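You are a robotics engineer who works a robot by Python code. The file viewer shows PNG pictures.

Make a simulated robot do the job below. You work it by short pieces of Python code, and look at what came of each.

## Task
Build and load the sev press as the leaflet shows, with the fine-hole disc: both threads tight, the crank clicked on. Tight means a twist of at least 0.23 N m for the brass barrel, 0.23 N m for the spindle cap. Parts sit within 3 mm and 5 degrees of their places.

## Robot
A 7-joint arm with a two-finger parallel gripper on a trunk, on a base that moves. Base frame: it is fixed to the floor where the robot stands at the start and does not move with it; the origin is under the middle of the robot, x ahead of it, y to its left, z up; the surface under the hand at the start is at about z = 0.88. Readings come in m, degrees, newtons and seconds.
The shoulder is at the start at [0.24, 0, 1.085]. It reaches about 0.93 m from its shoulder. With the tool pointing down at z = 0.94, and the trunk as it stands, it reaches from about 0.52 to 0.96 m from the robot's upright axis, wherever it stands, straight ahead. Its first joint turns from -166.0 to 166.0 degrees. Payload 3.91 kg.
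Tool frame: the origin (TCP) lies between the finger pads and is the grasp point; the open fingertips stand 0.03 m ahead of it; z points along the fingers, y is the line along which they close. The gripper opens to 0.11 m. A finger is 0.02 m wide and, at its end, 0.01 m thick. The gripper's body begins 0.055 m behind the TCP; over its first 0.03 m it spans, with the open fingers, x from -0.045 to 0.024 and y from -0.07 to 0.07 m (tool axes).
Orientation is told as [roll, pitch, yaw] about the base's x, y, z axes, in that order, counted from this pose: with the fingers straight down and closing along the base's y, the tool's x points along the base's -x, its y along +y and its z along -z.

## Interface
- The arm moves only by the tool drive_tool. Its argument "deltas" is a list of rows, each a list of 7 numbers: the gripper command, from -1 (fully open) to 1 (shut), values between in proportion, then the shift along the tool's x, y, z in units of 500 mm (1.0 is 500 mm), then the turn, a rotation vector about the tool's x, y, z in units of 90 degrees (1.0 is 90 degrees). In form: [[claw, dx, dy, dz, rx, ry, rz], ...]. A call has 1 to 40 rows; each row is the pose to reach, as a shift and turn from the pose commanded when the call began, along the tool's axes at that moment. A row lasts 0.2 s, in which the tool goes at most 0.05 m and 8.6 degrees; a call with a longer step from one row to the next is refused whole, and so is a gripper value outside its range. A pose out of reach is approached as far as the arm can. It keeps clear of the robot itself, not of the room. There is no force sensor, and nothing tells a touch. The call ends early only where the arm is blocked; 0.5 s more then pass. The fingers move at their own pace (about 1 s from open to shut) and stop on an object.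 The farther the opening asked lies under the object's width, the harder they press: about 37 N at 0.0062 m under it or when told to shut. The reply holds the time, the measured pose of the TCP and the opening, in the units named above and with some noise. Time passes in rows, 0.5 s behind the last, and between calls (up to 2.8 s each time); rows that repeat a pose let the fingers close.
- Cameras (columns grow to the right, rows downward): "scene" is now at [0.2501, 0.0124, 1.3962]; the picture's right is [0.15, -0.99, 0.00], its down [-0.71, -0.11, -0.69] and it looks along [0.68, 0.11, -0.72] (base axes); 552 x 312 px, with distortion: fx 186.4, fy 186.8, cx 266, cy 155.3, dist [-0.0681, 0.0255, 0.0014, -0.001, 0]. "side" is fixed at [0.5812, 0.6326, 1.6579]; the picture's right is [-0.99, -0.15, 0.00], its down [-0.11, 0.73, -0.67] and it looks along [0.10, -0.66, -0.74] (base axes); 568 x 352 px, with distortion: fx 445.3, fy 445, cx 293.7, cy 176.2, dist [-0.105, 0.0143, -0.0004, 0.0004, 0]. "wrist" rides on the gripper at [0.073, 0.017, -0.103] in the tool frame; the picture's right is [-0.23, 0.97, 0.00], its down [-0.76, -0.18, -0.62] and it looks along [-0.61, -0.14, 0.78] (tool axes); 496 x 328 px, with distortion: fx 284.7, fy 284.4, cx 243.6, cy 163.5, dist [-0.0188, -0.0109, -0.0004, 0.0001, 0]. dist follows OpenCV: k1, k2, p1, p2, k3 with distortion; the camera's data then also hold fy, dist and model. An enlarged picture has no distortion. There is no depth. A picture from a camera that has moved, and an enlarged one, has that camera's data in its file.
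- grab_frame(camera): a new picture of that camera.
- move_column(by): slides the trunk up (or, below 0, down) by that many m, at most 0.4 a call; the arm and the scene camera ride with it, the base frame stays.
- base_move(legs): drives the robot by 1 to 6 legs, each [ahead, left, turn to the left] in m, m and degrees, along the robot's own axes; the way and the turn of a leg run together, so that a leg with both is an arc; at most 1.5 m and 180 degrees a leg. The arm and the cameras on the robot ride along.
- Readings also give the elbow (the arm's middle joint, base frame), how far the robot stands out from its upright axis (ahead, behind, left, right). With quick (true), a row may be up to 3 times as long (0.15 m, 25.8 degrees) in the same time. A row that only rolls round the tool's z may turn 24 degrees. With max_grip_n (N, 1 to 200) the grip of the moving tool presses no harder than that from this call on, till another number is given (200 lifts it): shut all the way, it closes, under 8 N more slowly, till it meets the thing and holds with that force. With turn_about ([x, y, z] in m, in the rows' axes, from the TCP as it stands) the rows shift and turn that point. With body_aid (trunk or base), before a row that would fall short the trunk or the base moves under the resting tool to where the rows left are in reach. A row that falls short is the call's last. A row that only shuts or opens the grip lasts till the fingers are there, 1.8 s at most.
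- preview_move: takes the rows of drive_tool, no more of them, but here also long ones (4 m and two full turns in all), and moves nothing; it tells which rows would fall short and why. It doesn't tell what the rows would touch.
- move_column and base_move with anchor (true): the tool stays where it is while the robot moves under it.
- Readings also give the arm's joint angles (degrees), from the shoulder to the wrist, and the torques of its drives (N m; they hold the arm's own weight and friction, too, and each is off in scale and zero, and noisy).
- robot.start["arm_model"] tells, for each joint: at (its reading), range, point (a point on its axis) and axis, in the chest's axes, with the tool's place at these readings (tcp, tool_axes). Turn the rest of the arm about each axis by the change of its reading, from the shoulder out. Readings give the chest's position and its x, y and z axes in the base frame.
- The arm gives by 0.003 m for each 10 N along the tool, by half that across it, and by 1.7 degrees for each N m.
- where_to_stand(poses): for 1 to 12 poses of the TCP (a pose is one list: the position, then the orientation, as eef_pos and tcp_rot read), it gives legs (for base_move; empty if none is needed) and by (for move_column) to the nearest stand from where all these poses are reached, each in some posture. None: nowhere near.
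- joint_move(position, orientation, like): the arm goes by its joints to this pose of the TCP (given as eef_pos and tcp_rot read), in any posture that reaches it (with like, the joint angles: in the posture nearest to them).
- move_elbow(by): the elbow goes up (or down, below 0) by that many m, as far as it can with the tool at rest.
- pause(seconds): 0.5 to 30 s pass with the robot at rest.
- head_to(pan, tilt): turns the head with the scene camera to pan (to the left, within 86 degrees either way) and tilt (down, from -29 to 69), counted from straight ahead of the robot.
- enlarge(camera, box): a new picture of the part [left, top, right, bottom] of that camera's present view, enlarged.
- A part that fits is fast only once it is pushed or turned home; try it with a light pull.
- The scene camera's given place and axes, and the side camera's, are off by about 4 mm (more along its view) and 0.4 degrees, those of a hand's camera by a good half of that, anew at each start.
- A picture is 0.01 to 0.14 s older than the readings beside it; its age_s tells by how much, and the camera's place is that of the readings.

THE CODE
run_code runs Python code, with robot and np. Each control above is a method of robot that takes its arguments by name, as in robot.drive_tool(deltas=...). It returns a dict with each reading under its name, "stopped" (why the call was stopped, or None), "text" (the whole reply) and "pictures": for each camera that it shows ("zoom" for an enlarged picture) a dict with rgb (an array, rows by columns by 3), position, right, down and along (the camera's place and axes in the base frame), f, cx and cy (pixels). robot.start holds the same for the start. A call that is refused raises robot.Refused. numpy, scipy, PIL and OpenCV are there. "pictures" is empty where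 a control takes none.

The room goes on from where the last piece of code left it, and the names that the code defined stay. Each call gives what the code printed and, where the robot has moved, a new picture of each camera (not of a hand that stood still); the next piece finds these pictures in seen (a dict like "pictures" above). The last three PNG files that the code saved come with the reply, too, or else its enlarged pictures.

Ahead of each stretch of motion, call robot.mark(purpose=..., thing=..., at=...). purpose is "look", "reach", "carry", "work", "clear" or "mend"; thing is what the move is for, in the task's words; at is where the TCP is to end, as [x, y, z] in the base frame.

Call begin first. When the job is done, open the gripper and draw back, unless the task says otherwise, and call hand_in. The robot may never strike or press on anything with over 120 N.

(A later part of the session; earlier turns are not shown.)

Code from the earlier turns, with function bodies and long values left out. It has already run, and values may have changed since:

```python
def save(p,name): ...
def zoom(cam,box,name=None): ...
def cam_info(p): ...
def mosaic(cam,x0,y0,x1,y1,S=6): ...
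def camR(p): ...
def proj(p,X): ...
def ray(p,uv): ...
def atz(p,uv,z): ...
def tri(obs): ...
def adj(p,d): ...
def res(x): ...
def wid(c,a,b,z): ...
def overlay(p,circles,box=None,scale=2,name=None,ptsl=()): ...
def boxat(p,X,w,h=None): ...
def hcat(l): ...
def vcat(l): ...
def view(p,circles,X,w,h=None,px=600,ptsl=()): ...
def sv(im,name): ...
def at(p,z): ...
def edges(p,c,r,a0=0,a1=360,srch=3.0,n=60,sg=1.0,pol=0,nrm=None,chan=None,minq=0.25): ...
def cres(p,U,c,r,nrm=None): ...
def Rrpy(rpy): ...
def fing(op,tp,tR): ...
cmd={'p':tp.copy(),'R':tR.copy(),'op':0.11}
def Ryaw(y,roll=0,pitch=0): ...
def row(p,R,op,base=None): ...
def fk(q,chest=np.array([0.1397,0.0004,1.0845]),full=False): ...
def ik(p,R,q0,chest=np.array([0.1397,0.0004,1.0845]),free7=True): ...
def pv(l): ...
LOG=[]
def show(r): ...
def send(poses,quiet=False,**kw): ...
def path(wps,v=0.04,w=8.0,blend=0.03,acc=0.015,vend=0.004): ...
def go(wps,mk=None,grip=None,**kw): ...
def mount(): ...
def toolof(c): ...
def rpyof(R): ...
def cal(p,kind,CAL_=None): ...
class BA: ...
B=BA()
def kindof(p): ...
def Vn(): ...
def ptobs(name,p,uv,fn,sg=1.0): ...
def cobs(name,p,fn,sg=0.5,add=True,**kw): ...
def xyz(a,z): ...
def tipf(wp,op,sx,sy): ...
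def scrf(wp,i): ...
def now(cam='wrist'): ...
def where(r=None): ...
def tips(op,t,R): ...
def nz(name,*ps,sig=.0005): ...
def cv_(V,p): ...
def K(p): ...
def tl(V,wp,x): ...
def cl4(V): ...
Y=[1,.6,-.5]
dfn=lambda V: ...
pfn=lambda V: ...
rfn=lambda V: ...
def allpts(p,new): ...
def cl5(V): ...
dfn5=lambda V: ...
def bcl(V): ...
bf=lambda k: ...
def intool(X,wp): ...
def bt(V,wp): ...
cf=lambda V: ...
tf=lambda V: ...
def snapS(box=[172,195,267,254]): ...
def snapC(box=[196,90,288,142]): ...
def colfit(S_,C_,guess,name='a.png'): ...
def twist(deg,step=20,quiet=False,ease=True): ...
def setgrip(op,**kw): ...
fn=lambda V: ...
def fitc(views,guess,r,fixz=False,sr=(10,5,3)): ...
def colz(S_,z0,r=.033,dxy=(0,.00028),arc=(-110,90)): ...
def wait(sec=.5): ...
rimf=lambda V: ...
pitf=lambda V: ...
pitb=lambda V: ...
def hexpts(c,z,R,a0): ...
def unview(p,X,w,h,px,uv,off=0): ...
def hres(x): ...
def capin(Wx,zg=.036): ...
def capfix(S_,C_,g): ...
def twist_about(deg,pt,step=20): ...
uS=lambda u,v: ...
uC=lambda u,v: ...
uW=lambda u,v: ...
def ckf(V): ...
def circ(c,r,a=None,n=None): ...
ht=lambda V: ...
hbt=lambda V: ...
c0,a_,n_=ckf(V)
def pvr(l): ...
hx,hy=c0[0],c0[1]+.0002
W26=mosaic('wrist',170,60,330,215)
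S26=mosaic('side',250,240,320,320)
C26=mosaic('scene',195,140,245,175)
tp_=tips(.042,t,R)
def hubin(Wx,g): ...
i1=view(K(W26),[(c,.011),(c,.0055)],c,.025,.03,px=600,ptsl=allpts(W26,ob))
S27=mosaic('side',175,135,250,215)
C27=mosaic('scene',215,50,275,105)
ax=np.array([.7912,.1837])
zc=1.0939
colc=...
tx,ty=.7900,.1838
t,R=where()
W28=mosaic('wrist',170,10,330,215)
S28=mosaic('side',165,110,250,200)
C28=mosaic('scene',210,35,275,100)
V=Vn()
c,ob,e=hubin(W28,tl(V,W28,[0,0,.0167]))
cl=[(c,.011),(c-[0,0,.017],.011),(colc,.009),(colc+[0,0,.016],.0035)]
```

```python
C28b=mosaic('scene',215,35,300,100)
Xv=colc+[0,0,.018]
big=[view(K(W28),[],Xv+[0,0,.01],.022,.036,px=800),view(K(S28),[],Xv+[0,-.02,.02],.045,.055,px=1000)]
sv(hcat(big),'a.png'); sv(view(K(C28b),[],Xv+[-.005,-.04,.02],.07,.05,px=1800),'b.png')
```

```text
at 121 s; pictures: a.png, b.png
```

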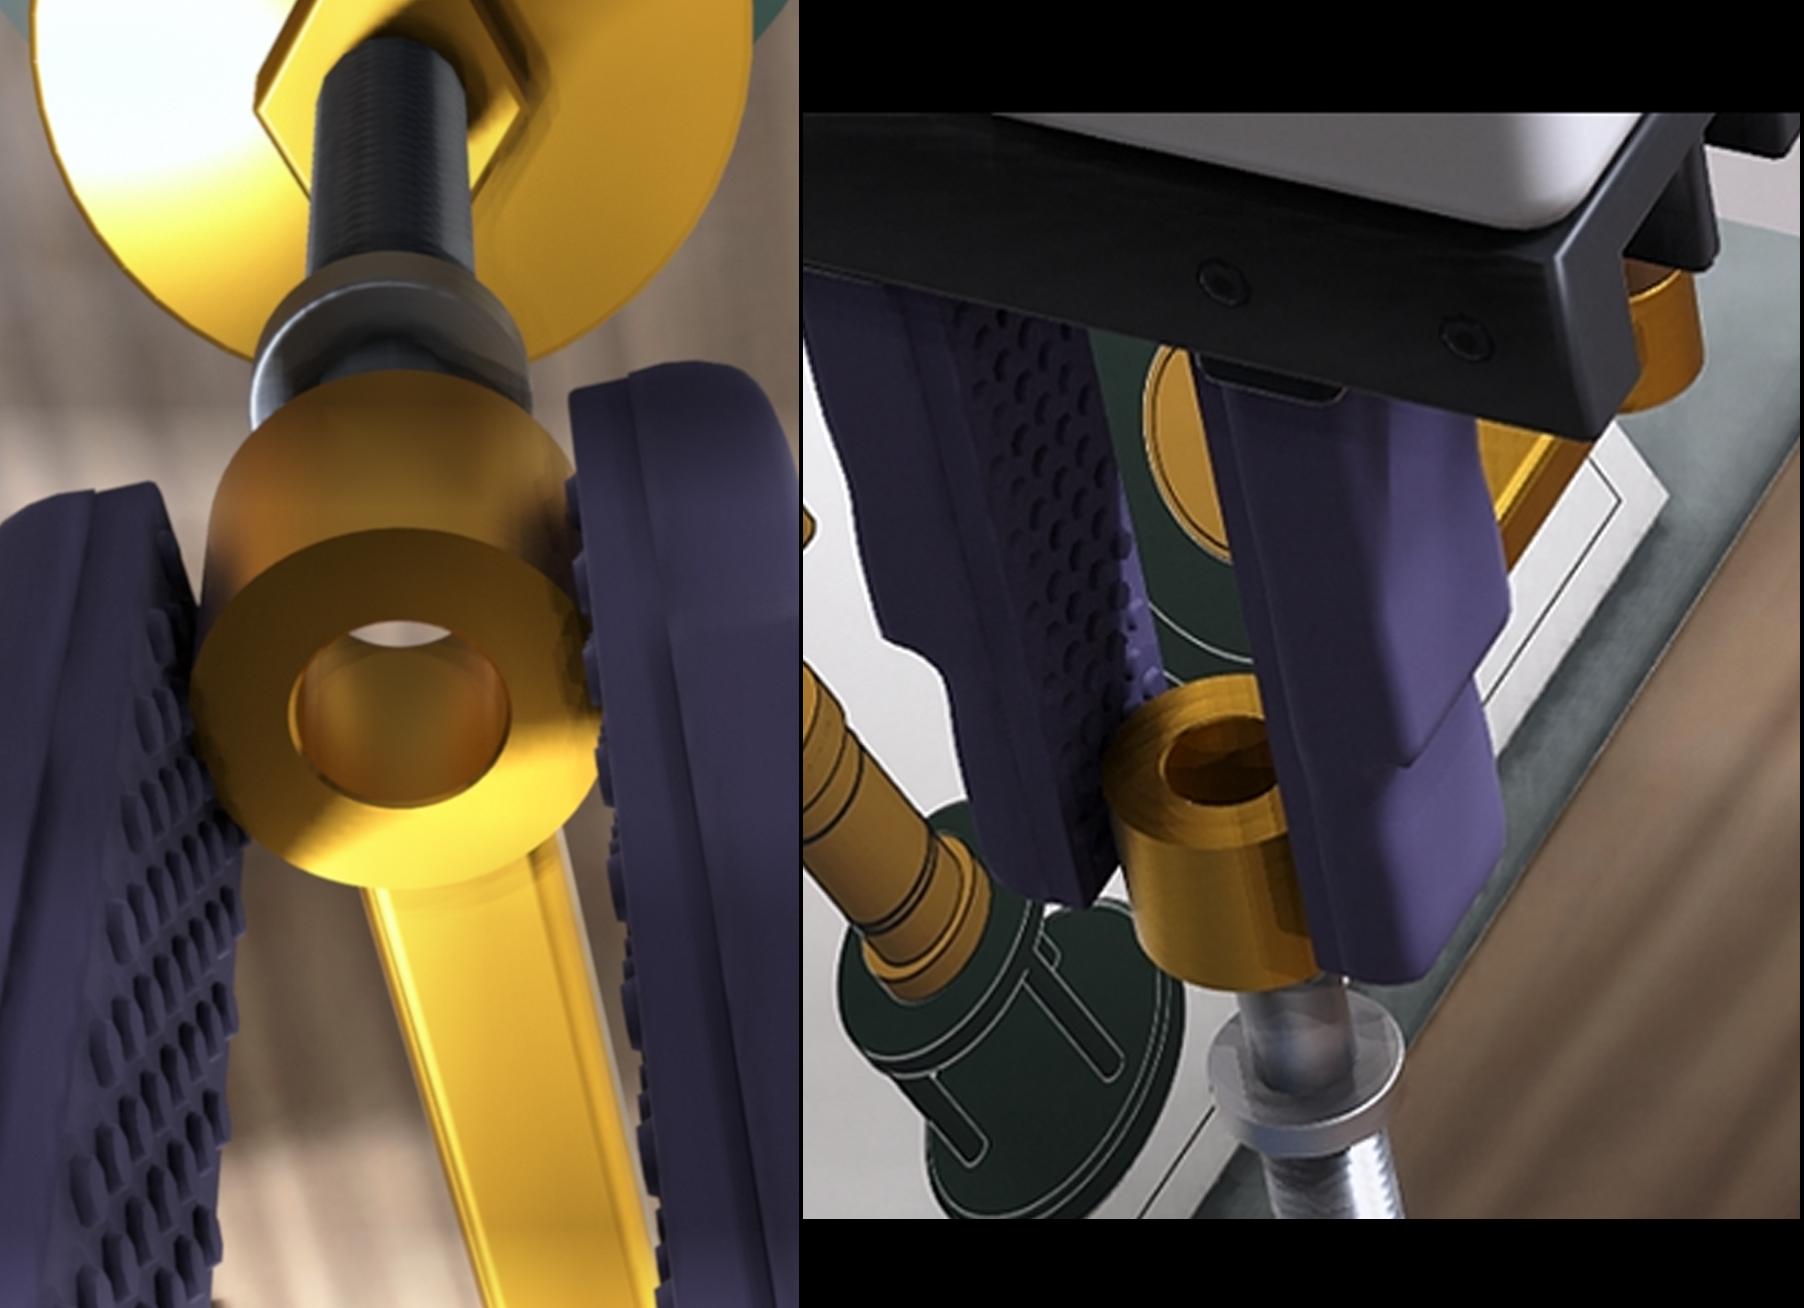

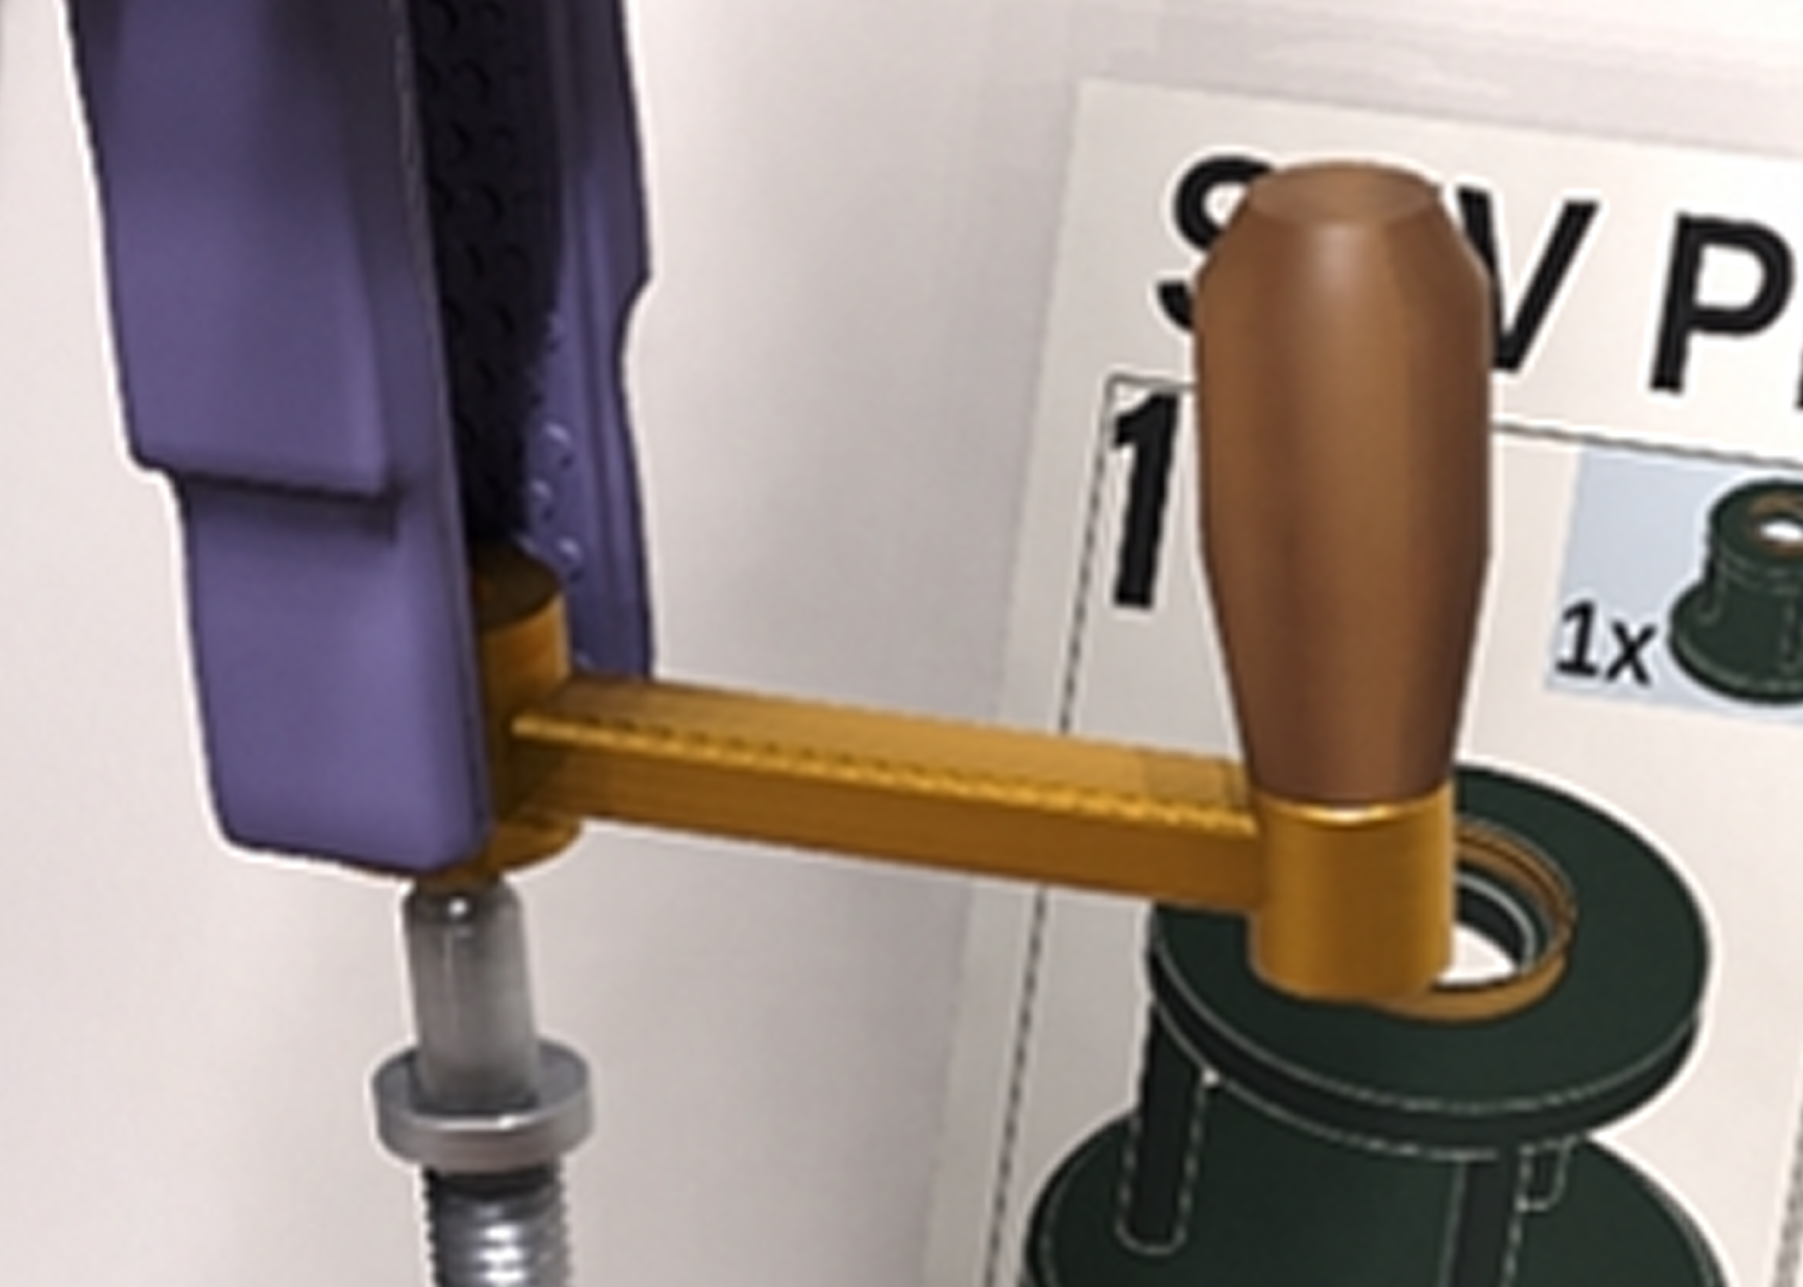

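```python
uv=lambda u,v:unview(K(C28b),Xv+[-.005,-.04,.02],.07,.05,1800,(u,v))
n=np.cross(ray(K(C28b),uv(590,814)),ray(K(C28b),uv(1140,900))); h=np.array([np.cos(np.radians(-100)),np.sin(np.radians(-100)),0]); print('tilt lower edge',np.degrees(np.arctan(-(n@h)/n[2])))
n=np.cross(ray(K(C28b),uv(520,728)),ray(K(C28b),uv(1250,828))); tilt=np.arctan(-(n@h)/n[2]); print('tilt upper edge',np.degrees(tilt))
nz('n28',W28,sig=.0015); B.v['n28']=np.array([-.0003,-.0008,.0015])
B.add('ck',[.7905,.1838,1.198,np.radians(-100),tilt],[.01,.01,.01,.002,.006]); B.add('ckh',[.0165],.001); B.add('colc',colc,.003)
colf=lambda V:(V['colc'],.009); colb=lambda V:(V['colc']-[0,0,.004],.009); capf=lambda V:(V['colc']-[0,0,.066]+V['cd'],.0298); B.add('cd',[0,0,0],.0004)
hi=lambda V:(ckf(V)[0],.0058,ckf(V)[2])
for k in (1.6,.8):
    A=dict(add=False,n=24)
    new=[cobs('htW',W28,ht,srch=6*k,a0=-50,a1=50,sg=1.,pol=1,chan=[1,1,1],**A),cobs('htW',W28,ht,srch=6*k,a0=120,a1=160,sg=1.,pol=-1,chan=Y,**A),cobs('htW',W28,ht,srch=6*k,a0=-175,a1=-130,sg=1.,pol=-1,chan=Y,**A),
    cobs('hbW',W28,hbt,srch=6*k,a0=-65,a1=60,sg=1.,pol=-1,chan=Y,**A),
    cobs('htS',S28,ht,srch=3.5*k,a0=-175,a1=-135,sg=.6,pol=-1,chan=Y,**A),cobs('hbS',S28,hbt,srch=3.5*k,a0=-70,a1=15,sg=.6,pol=-1,chan=Y,**A),
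    cobs('hbC',C28b,hbt,srch=3*k,a0=30,a1=85,sg=.6,pol=1,chan=[0,0,1],**A),
    cobs('cS',S27,colf,srch=3*k,a0=-130,a1=-70,sg=.6,**A),cobs('cS',S28,colb,srch=3*k,a0=25,a1=80,sg=.6,pol=-1,chan=[-.5,0,1],**A),
    cobs('cC',C28b,colf,srch=3*k,a0=90,a1=140,sg=.6,pol=1,chan=[1,1,1],**A),cobs('cC',C28b,colf,srch=3*k,a0=-140,a1=-90,sg=.6,pol=1,chan=[1,1,1],**A),
    cobs('cW',W28,colb,srch=6*k,a0=-80,a1=-30,sg=1.,pol=1,chan=Y,**A),cobs('cW',W28,colb,srch=6*k,a0=30,a1=70,sg=1.,pol=1,chan=Y,**A),
    cobs('capW',W28,capf,srch=6*k,a0=95,a1=150,sg=1.5,pol=-1,chan=Y,**A),cobs('capW',W28,capf,srch=6*k,a0=-150,a1=-95,sg=1.5,pol=-1,chan=Y,**A)]
    new=[o for o in new if o]
    B.solve(['ck','ckh','colc','n28','cd'],new)
V=Vn();print([(o[0],round(float(np.linalg.norm(o[1](V))),1)) for o in new]); B.report(obs=False)
print('hub bottom - tip',(hbt(V)[0]-V['colc']-[0,0,.016])*1000,'tilt',np.degrees(V['ck'][4]),'tool',tl(V,W28,[0,0,0]),'hub in tool',intool(ht(V)[0],W28)*1000)
cl=[ht(V),hbt(V),colf(V),colb(V),capf(V)]
sv(hcat([view(K(p_),cl,colc+[0,0,.018],.025,.036,px=660,ptsl=allpts(p_,new)) for p_ in(W28,S28,C28b)]),'a.png')
```

```text
tilt lower edge -0.81313848247887
tilt upper edge 0.036586444454642604
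few cS
[('htW', 0.4), ('htW', 0.9), ('htW', 0.4), ('hbW', 3.1), ('htS', 0.8), ('hbS', 4.0), ('hbC', 1.7), ('cS', 2.5), ('cC', 1.3), ('cC', 0.8), ('cW', 2.9), ('cW', 2.1), ('capW', 0.5), ('capW', 1.1)]
ck [  791.2527   183.8458  1198.3483 -1745.329      0.8459] +- [0.09 0.09 0.12 2.   3.33]
ckh [18.137] +- [0.13]
colc [ 790.2429  183.0099 1159.9758] +- [0.07 0.08 0.11]
n28 [ 0.4801 -0.9135  1.6573] +- [0.08 0.16 0.29]
cd [ 0.2174  0.1797 -0.151 ] +- [0.12 0.2  0.35]
hub bottom - tip [1.0071 0.8208 4.2356] tilt 0.04846552638042919 tool [0.7914 0.1837 1.2152] hub in tool [ 0.0395 -0.074  16.8751]
at 121 s; pictures: a.png
```

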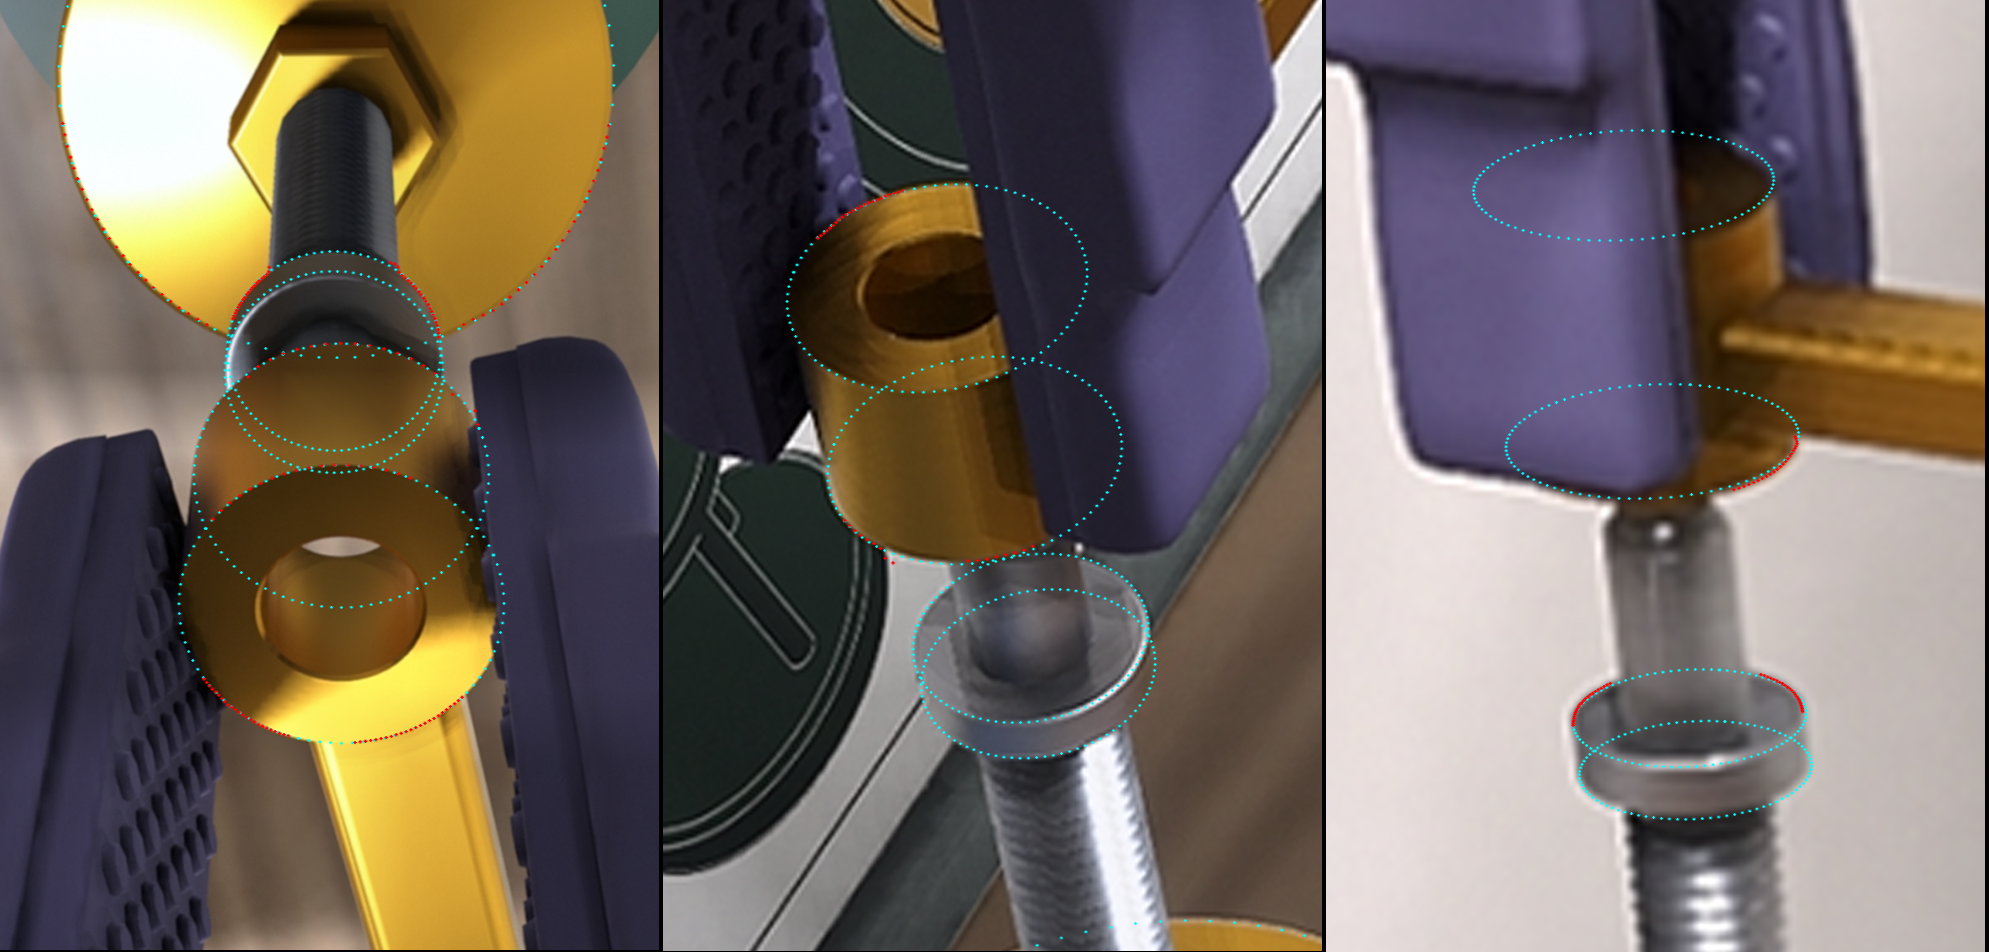

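```python
tx,ty=.7894,.1831
r=go([([tx,ty,1.2125],[0,0,-100],0),([tx,ty,1.205],[0,0,-100],0)],('carry','crank'),blend=.001,v=.003,acc=.003,vend=.0015)
if r['eef_pos'][2]-1.205<.0028:
    r=go([([tx,ty,1.1905],[0,0,-100],0)],('work','crank'),v=.004,acc=.003,vend=.001)
t,R=where()
def hublook(name='a.png'):
    Wx=mosaic('wrist',170,10,330,215); Sx=mosaic('side',165,110,250,200); Cx=mosaic('scene',215,35,300,100)
    V=Vn(); cs_=V['colc']; cl=[(cs_,.011),(cs_+[0,0,.018],.011),colb(V),(cs_+[0,0,.016],.0035)]
    sv(hcat([view(K(Wx),[],cs_+[0,0,.015],.025,.03,px=660)]+[view(K(p_),cl,cs_+[0,0,.008],.025,.03,px=660) for p_ in(Sx,Cx)]),name); return Wx,Sx,Cx
W29,S29,C29=hublook()
```

```text
t 122.4 pos [0.7896, 0.1826, 1.2065] rot [0.0, 0.1, -100.1] op 0.0213 stopped None
  q [14.5, 117.4, -78.3, 57.8, -71.2, 113.3, -29.8] tq [-0.22, 17.62, 7.07, -2.22, 0.09, 0.16, 0.12] chest [0.1397, 0.0005, 1.0867]
  cmd [0.7894 0.1831 1.205 ] err mm [ 0.2 -0.5  1.5]
t 123.7 pos [0.7895, 0.1837, 1.1947] rot [0.1, 0.1, -100.0] op 0.0213 stopped None
  q [15.2, 116.5, -78.4, 59.7, -71.4, 112.3, -29.1] tq [-0.22, 13.7, 4.98, -0.08, 0.46, 0.64, 0.13] chest [0.1394, 0.0004, 1.0869]
  cmd [0.7894 0.1831 1.1905] err mm [0.1 0.6 4.2]
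tool [0.7896 0.1833 1.1948] [  -0.04    0.06 -100.13] err mm [0.2012 0.2245 4.329 ]
at 124 s; pictures: scene, wrist, side, a.png
```

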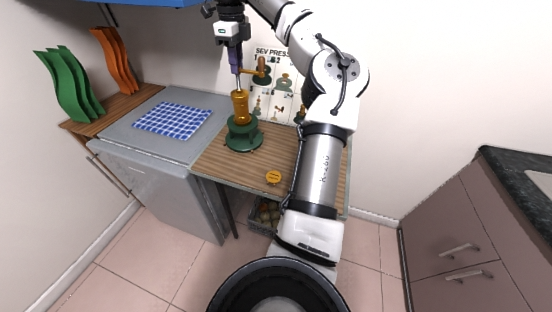

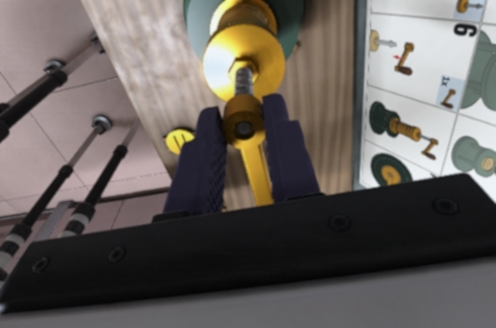

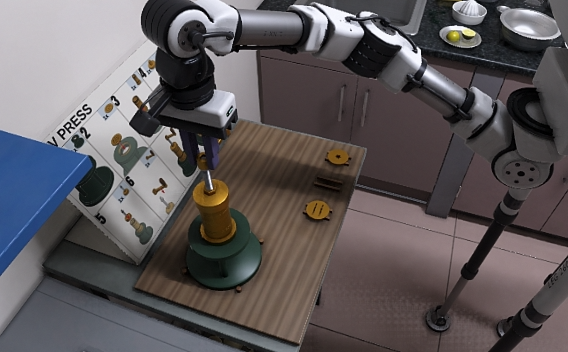

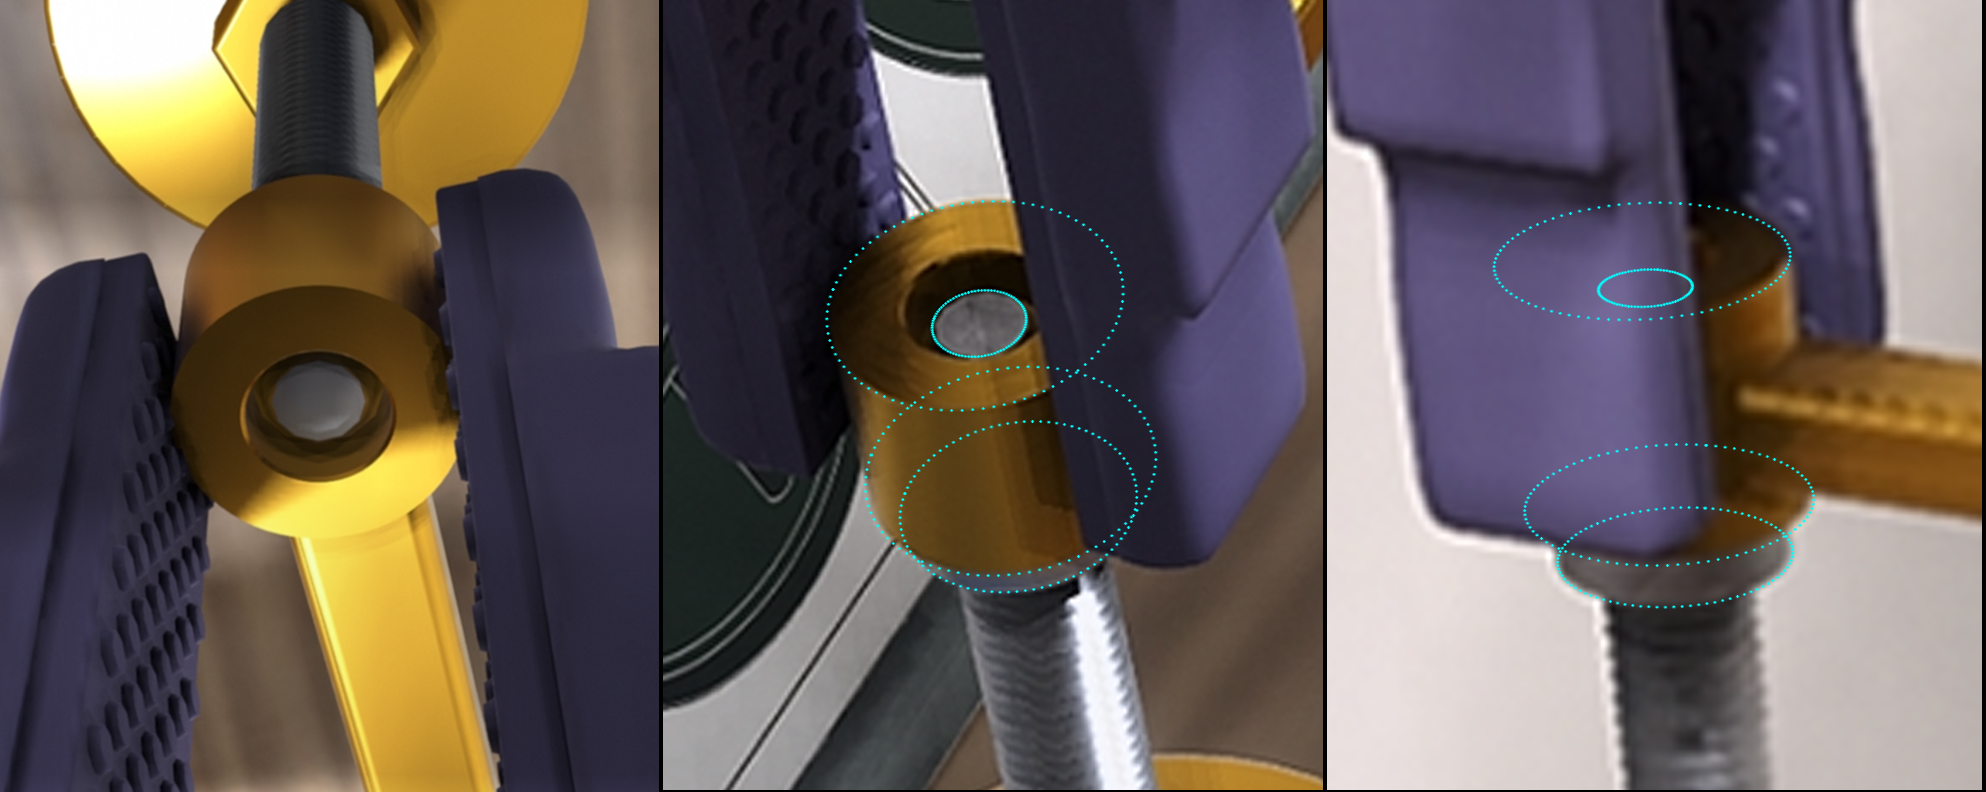

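```python
r=go([([tx,ty,1.1875],[0,0,-100],0)],('work','crank'),v=.003,acc=.003,vend=.001)
r=go([([tx,ty,1.1973],[0,0,-100],0)],('work','crank'),v=.004,acc=.003,vend=.001)
t,R=where()
W30,S30,C30=hublook()
def hubz(Sx):
    c,ob,e=fitc([(Sx,dict(a0=-175,a1=-135,sg=.6)),(Sx,dict(a0=-70,a1=-10,sg=.6),-.018,.011)],B.v['colc']+[0,0,.018],.011,sr=(10,6)); return c
for Sx in (S29,S30):
    o=cobs('x',Sx,lambda V:(V['colc']+[0,0,.018],.011),srch=8,a0=-175,a1=-140,pol=-1,chan=Y,add=False); print('hub top edge px off seat',np.median(cres(K(Sx),o[3],B.v['colc']+[0,0,.018],.011)))
```

```text
t 124.4 pos [0.7894, 0.1837, 1.1946] rot [0.2, 0.2, -100.0] op 0.0213 stopped None
  q [15.3, 116.5, -78.4, 59.9, -71.5, 112.1, -29.0] tq [0.01, 11.44, 3.07, 1.47, 0.73, 1.05, 0.23] chest [0.1393, -0.0009, 1.0855]
  cmd [0.7894 0.1831 1.1875] err mm [0.  0.6 7.1]
t 125.5 pos [0.7898, 0.1838, 1.1947] rot [0.0, 0.1, -100.0] op 0.0213 stopped None
  q [15.2, 116.6, -78.4, 59.6, -71.3, 112.4, -29.2] tq [0.08, 20.73, 8.82, -3.92, -0.15, -0.45, 0.06] chest [0.1403, 0.0006, 1.085]
  cmd [0.7894 0.1831 1.1973] err mm [ 0.4  0.7 -2.6]
tool [0.7899 0.1834 1.1949] [  -0.09    0.05 -100.12] err mm [ 0.5183  0.3166 -2.4426]
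hub top edge px off seat 0.5072849395549286
hub top edge px off seat 0.10084732550677708
at 126 s; pictures: scene, wrist, side, a.png
```

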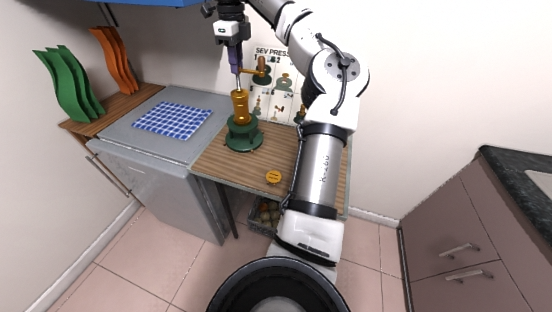

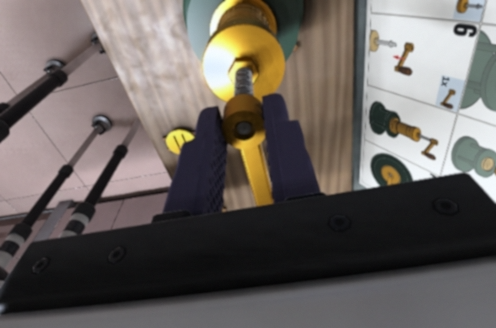

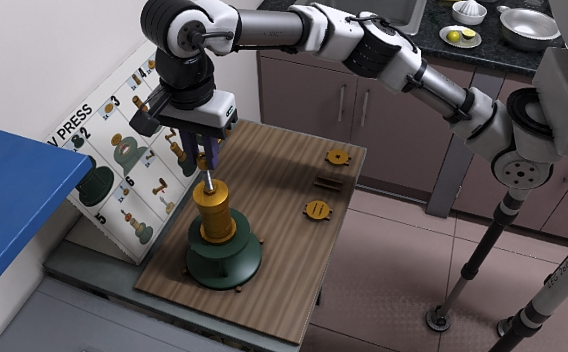

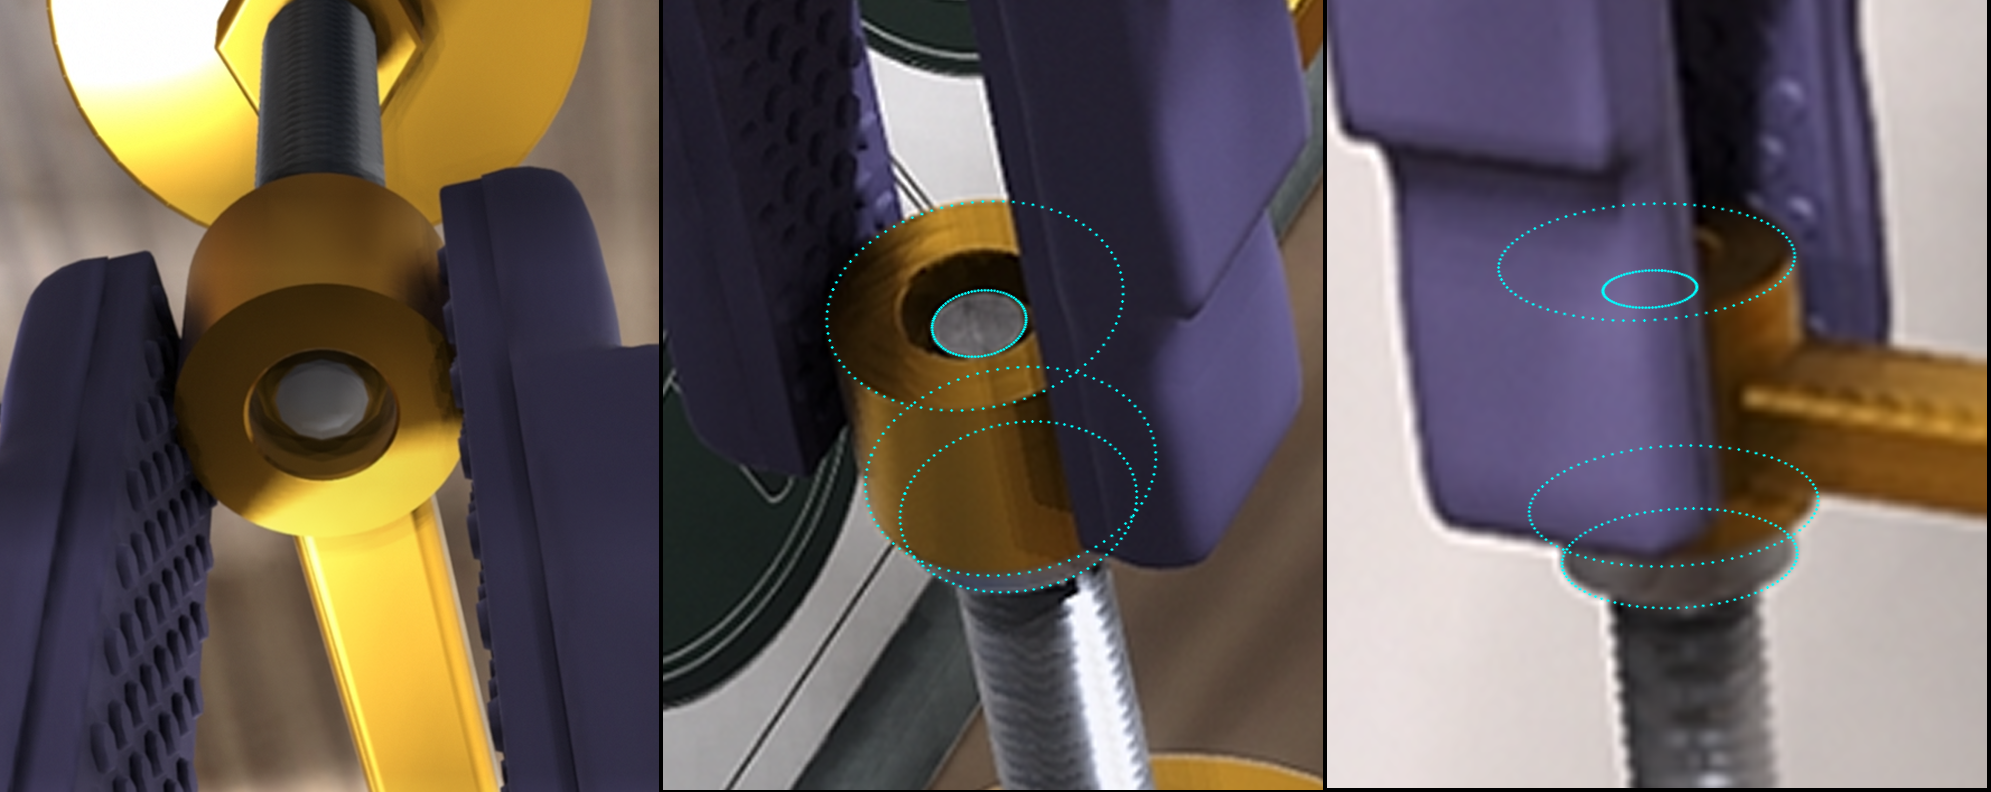

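```python
robot.mark(purpose='clear',thing='crank',at=[.66,.19,1.245])
send([(np.array([tx,ty,1.1955]),cmd['R'],.05)],quiet=True)
print(LOG[-1]['opening'])
if LOG[-1]['opening']<.035: robot.pause(seconds=.5)
r=go([([tx,ty,1.238],[0,0,-100],.07),([.66,.19,1.245],[0,0,-100],.11)],blend=.015,v=.035)
SE=mosaic('side',165,105,365,300); CE=mosaic('scene',195,35,345,205)
overlay(SE,[],None,.9,'a.png'); overlay(CE,[],None,1.1,'b.png')
```

```text
0.0503
t 128.5 pos [0.6592, 0.1921, 1.247] rot [0.2, -0.2, -99.9] op 0.11 stopped None
  q [26.7, 123.9, -68.1, 82.2, -56.8, 112.5, -11.0] tq [0.16, 13.4, 7.5, -4.0, 0.11, 0.12, 0.16] chest [0.1403, -0.0001, 1.0845]
  cmd [0.66  0.19  1.245] err mm [-0.8  2.1  2. ]
at 128 s; pictures: scene, wrist, side, a.png, b.png
```

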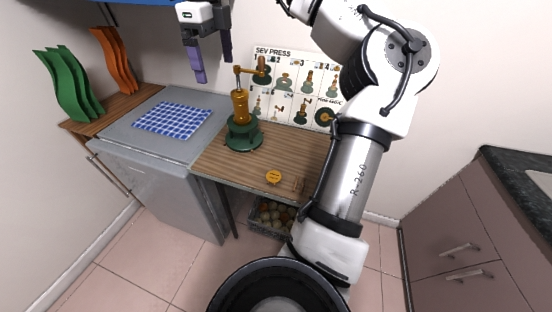

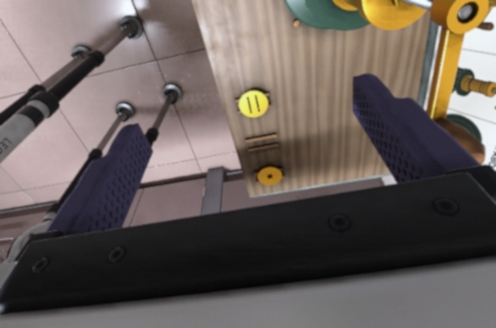

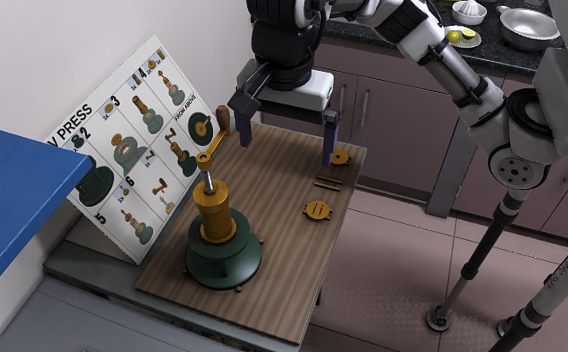

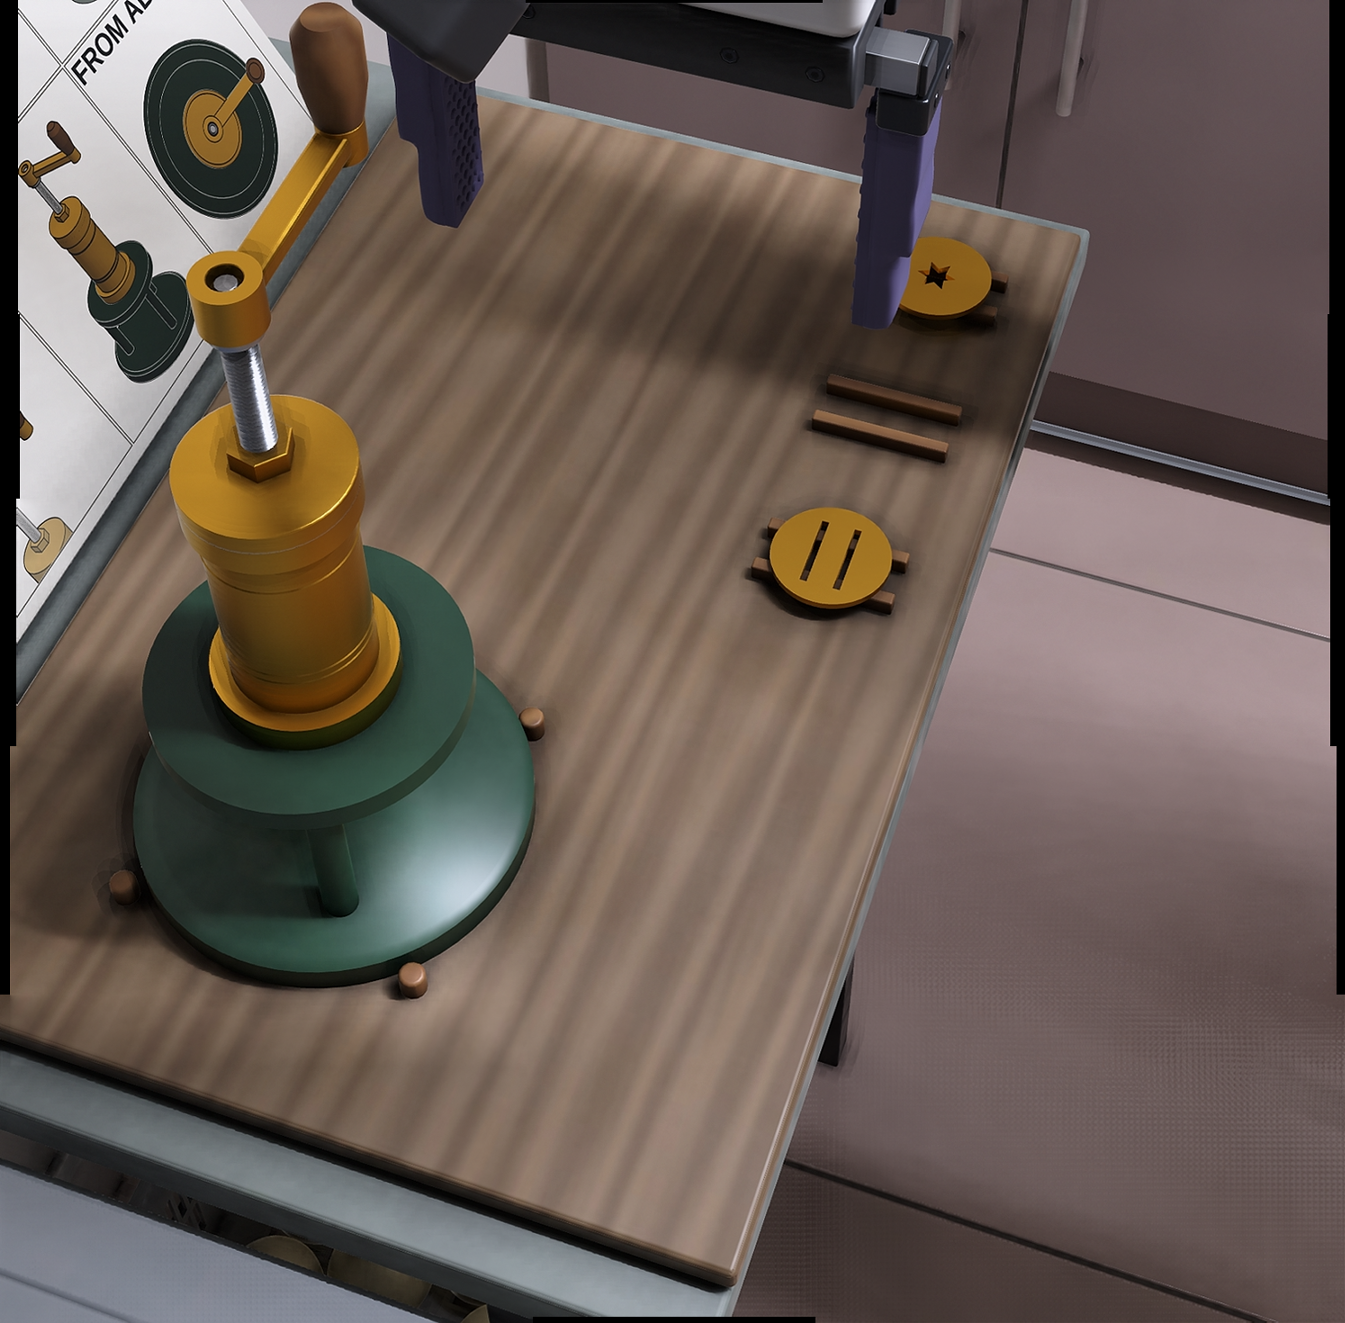

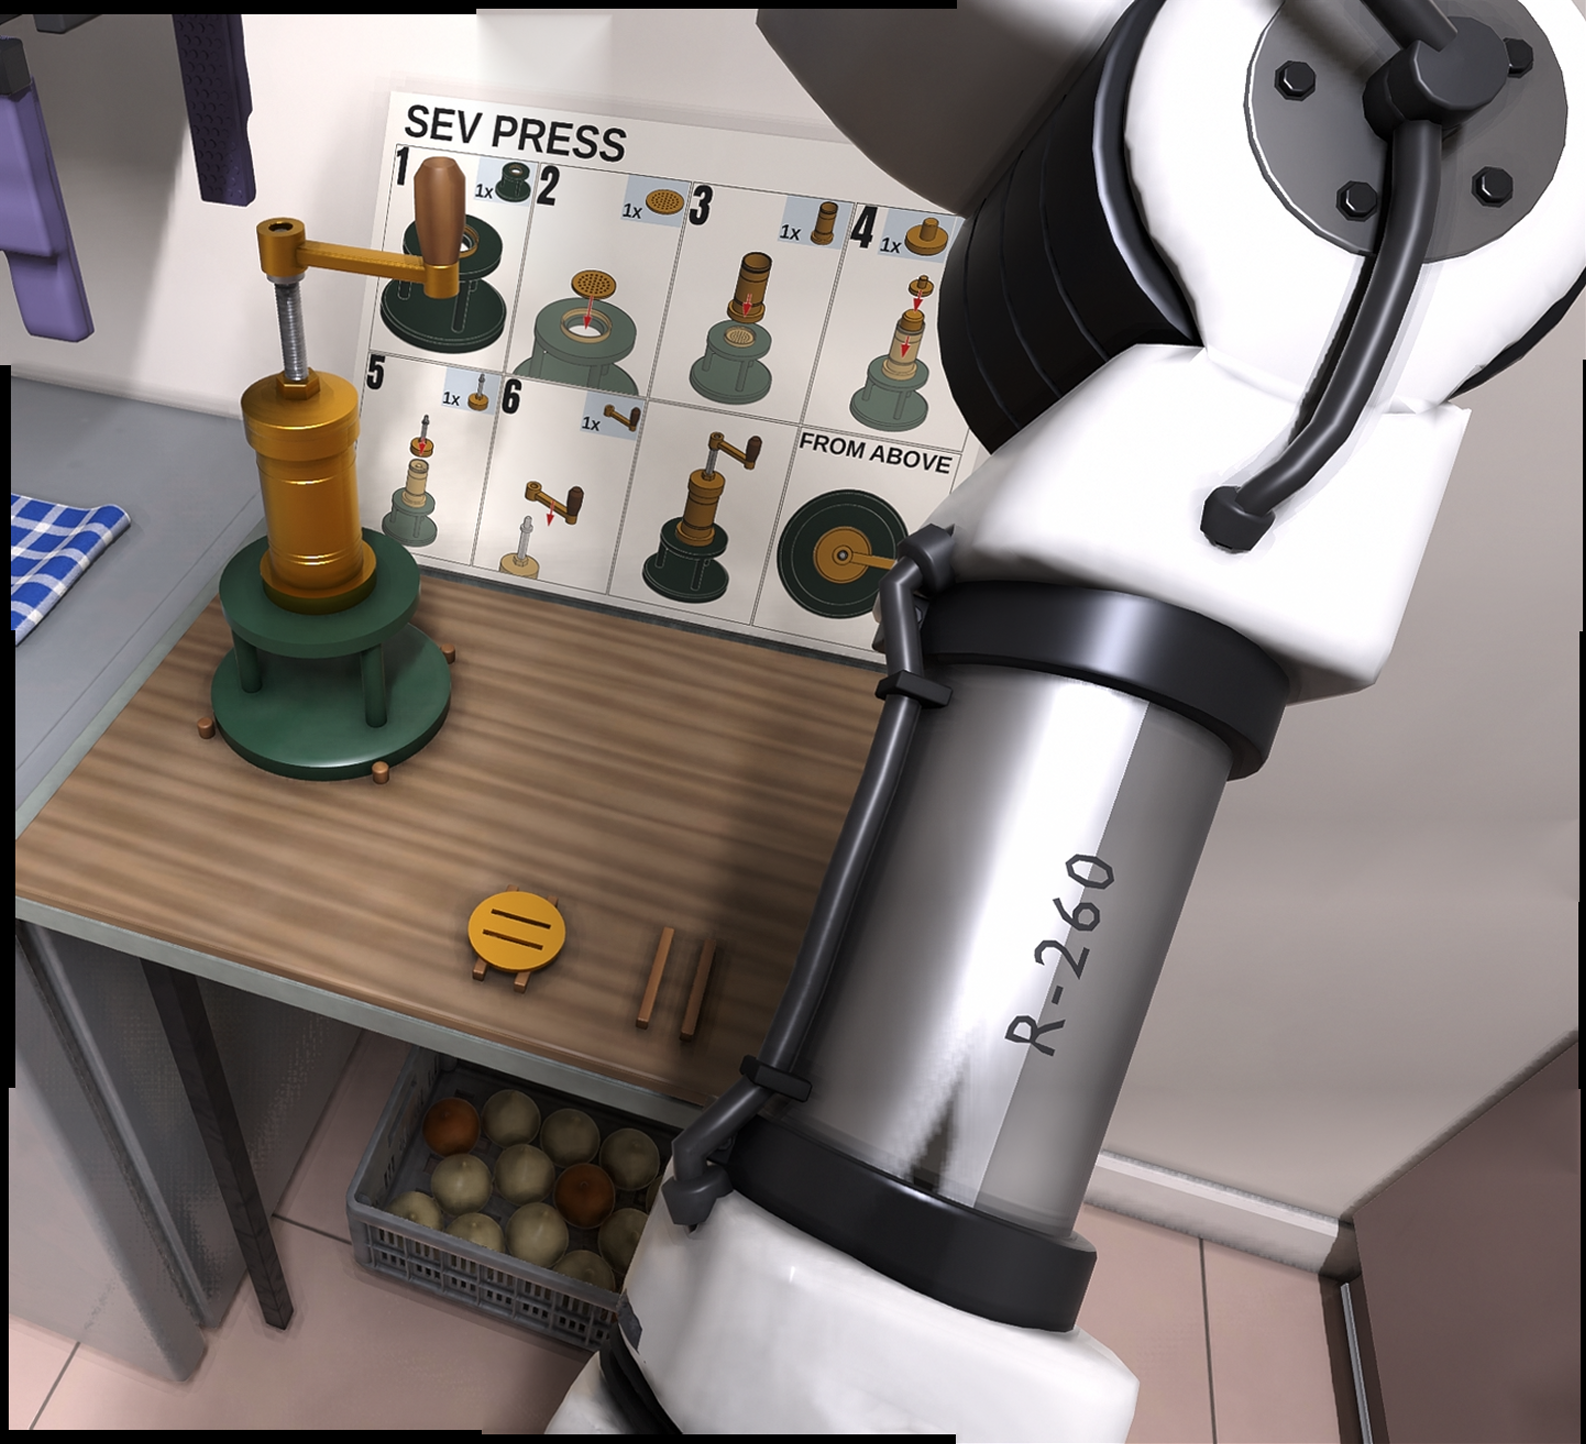

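Request:
hand_in()

```text
Handed in.
```

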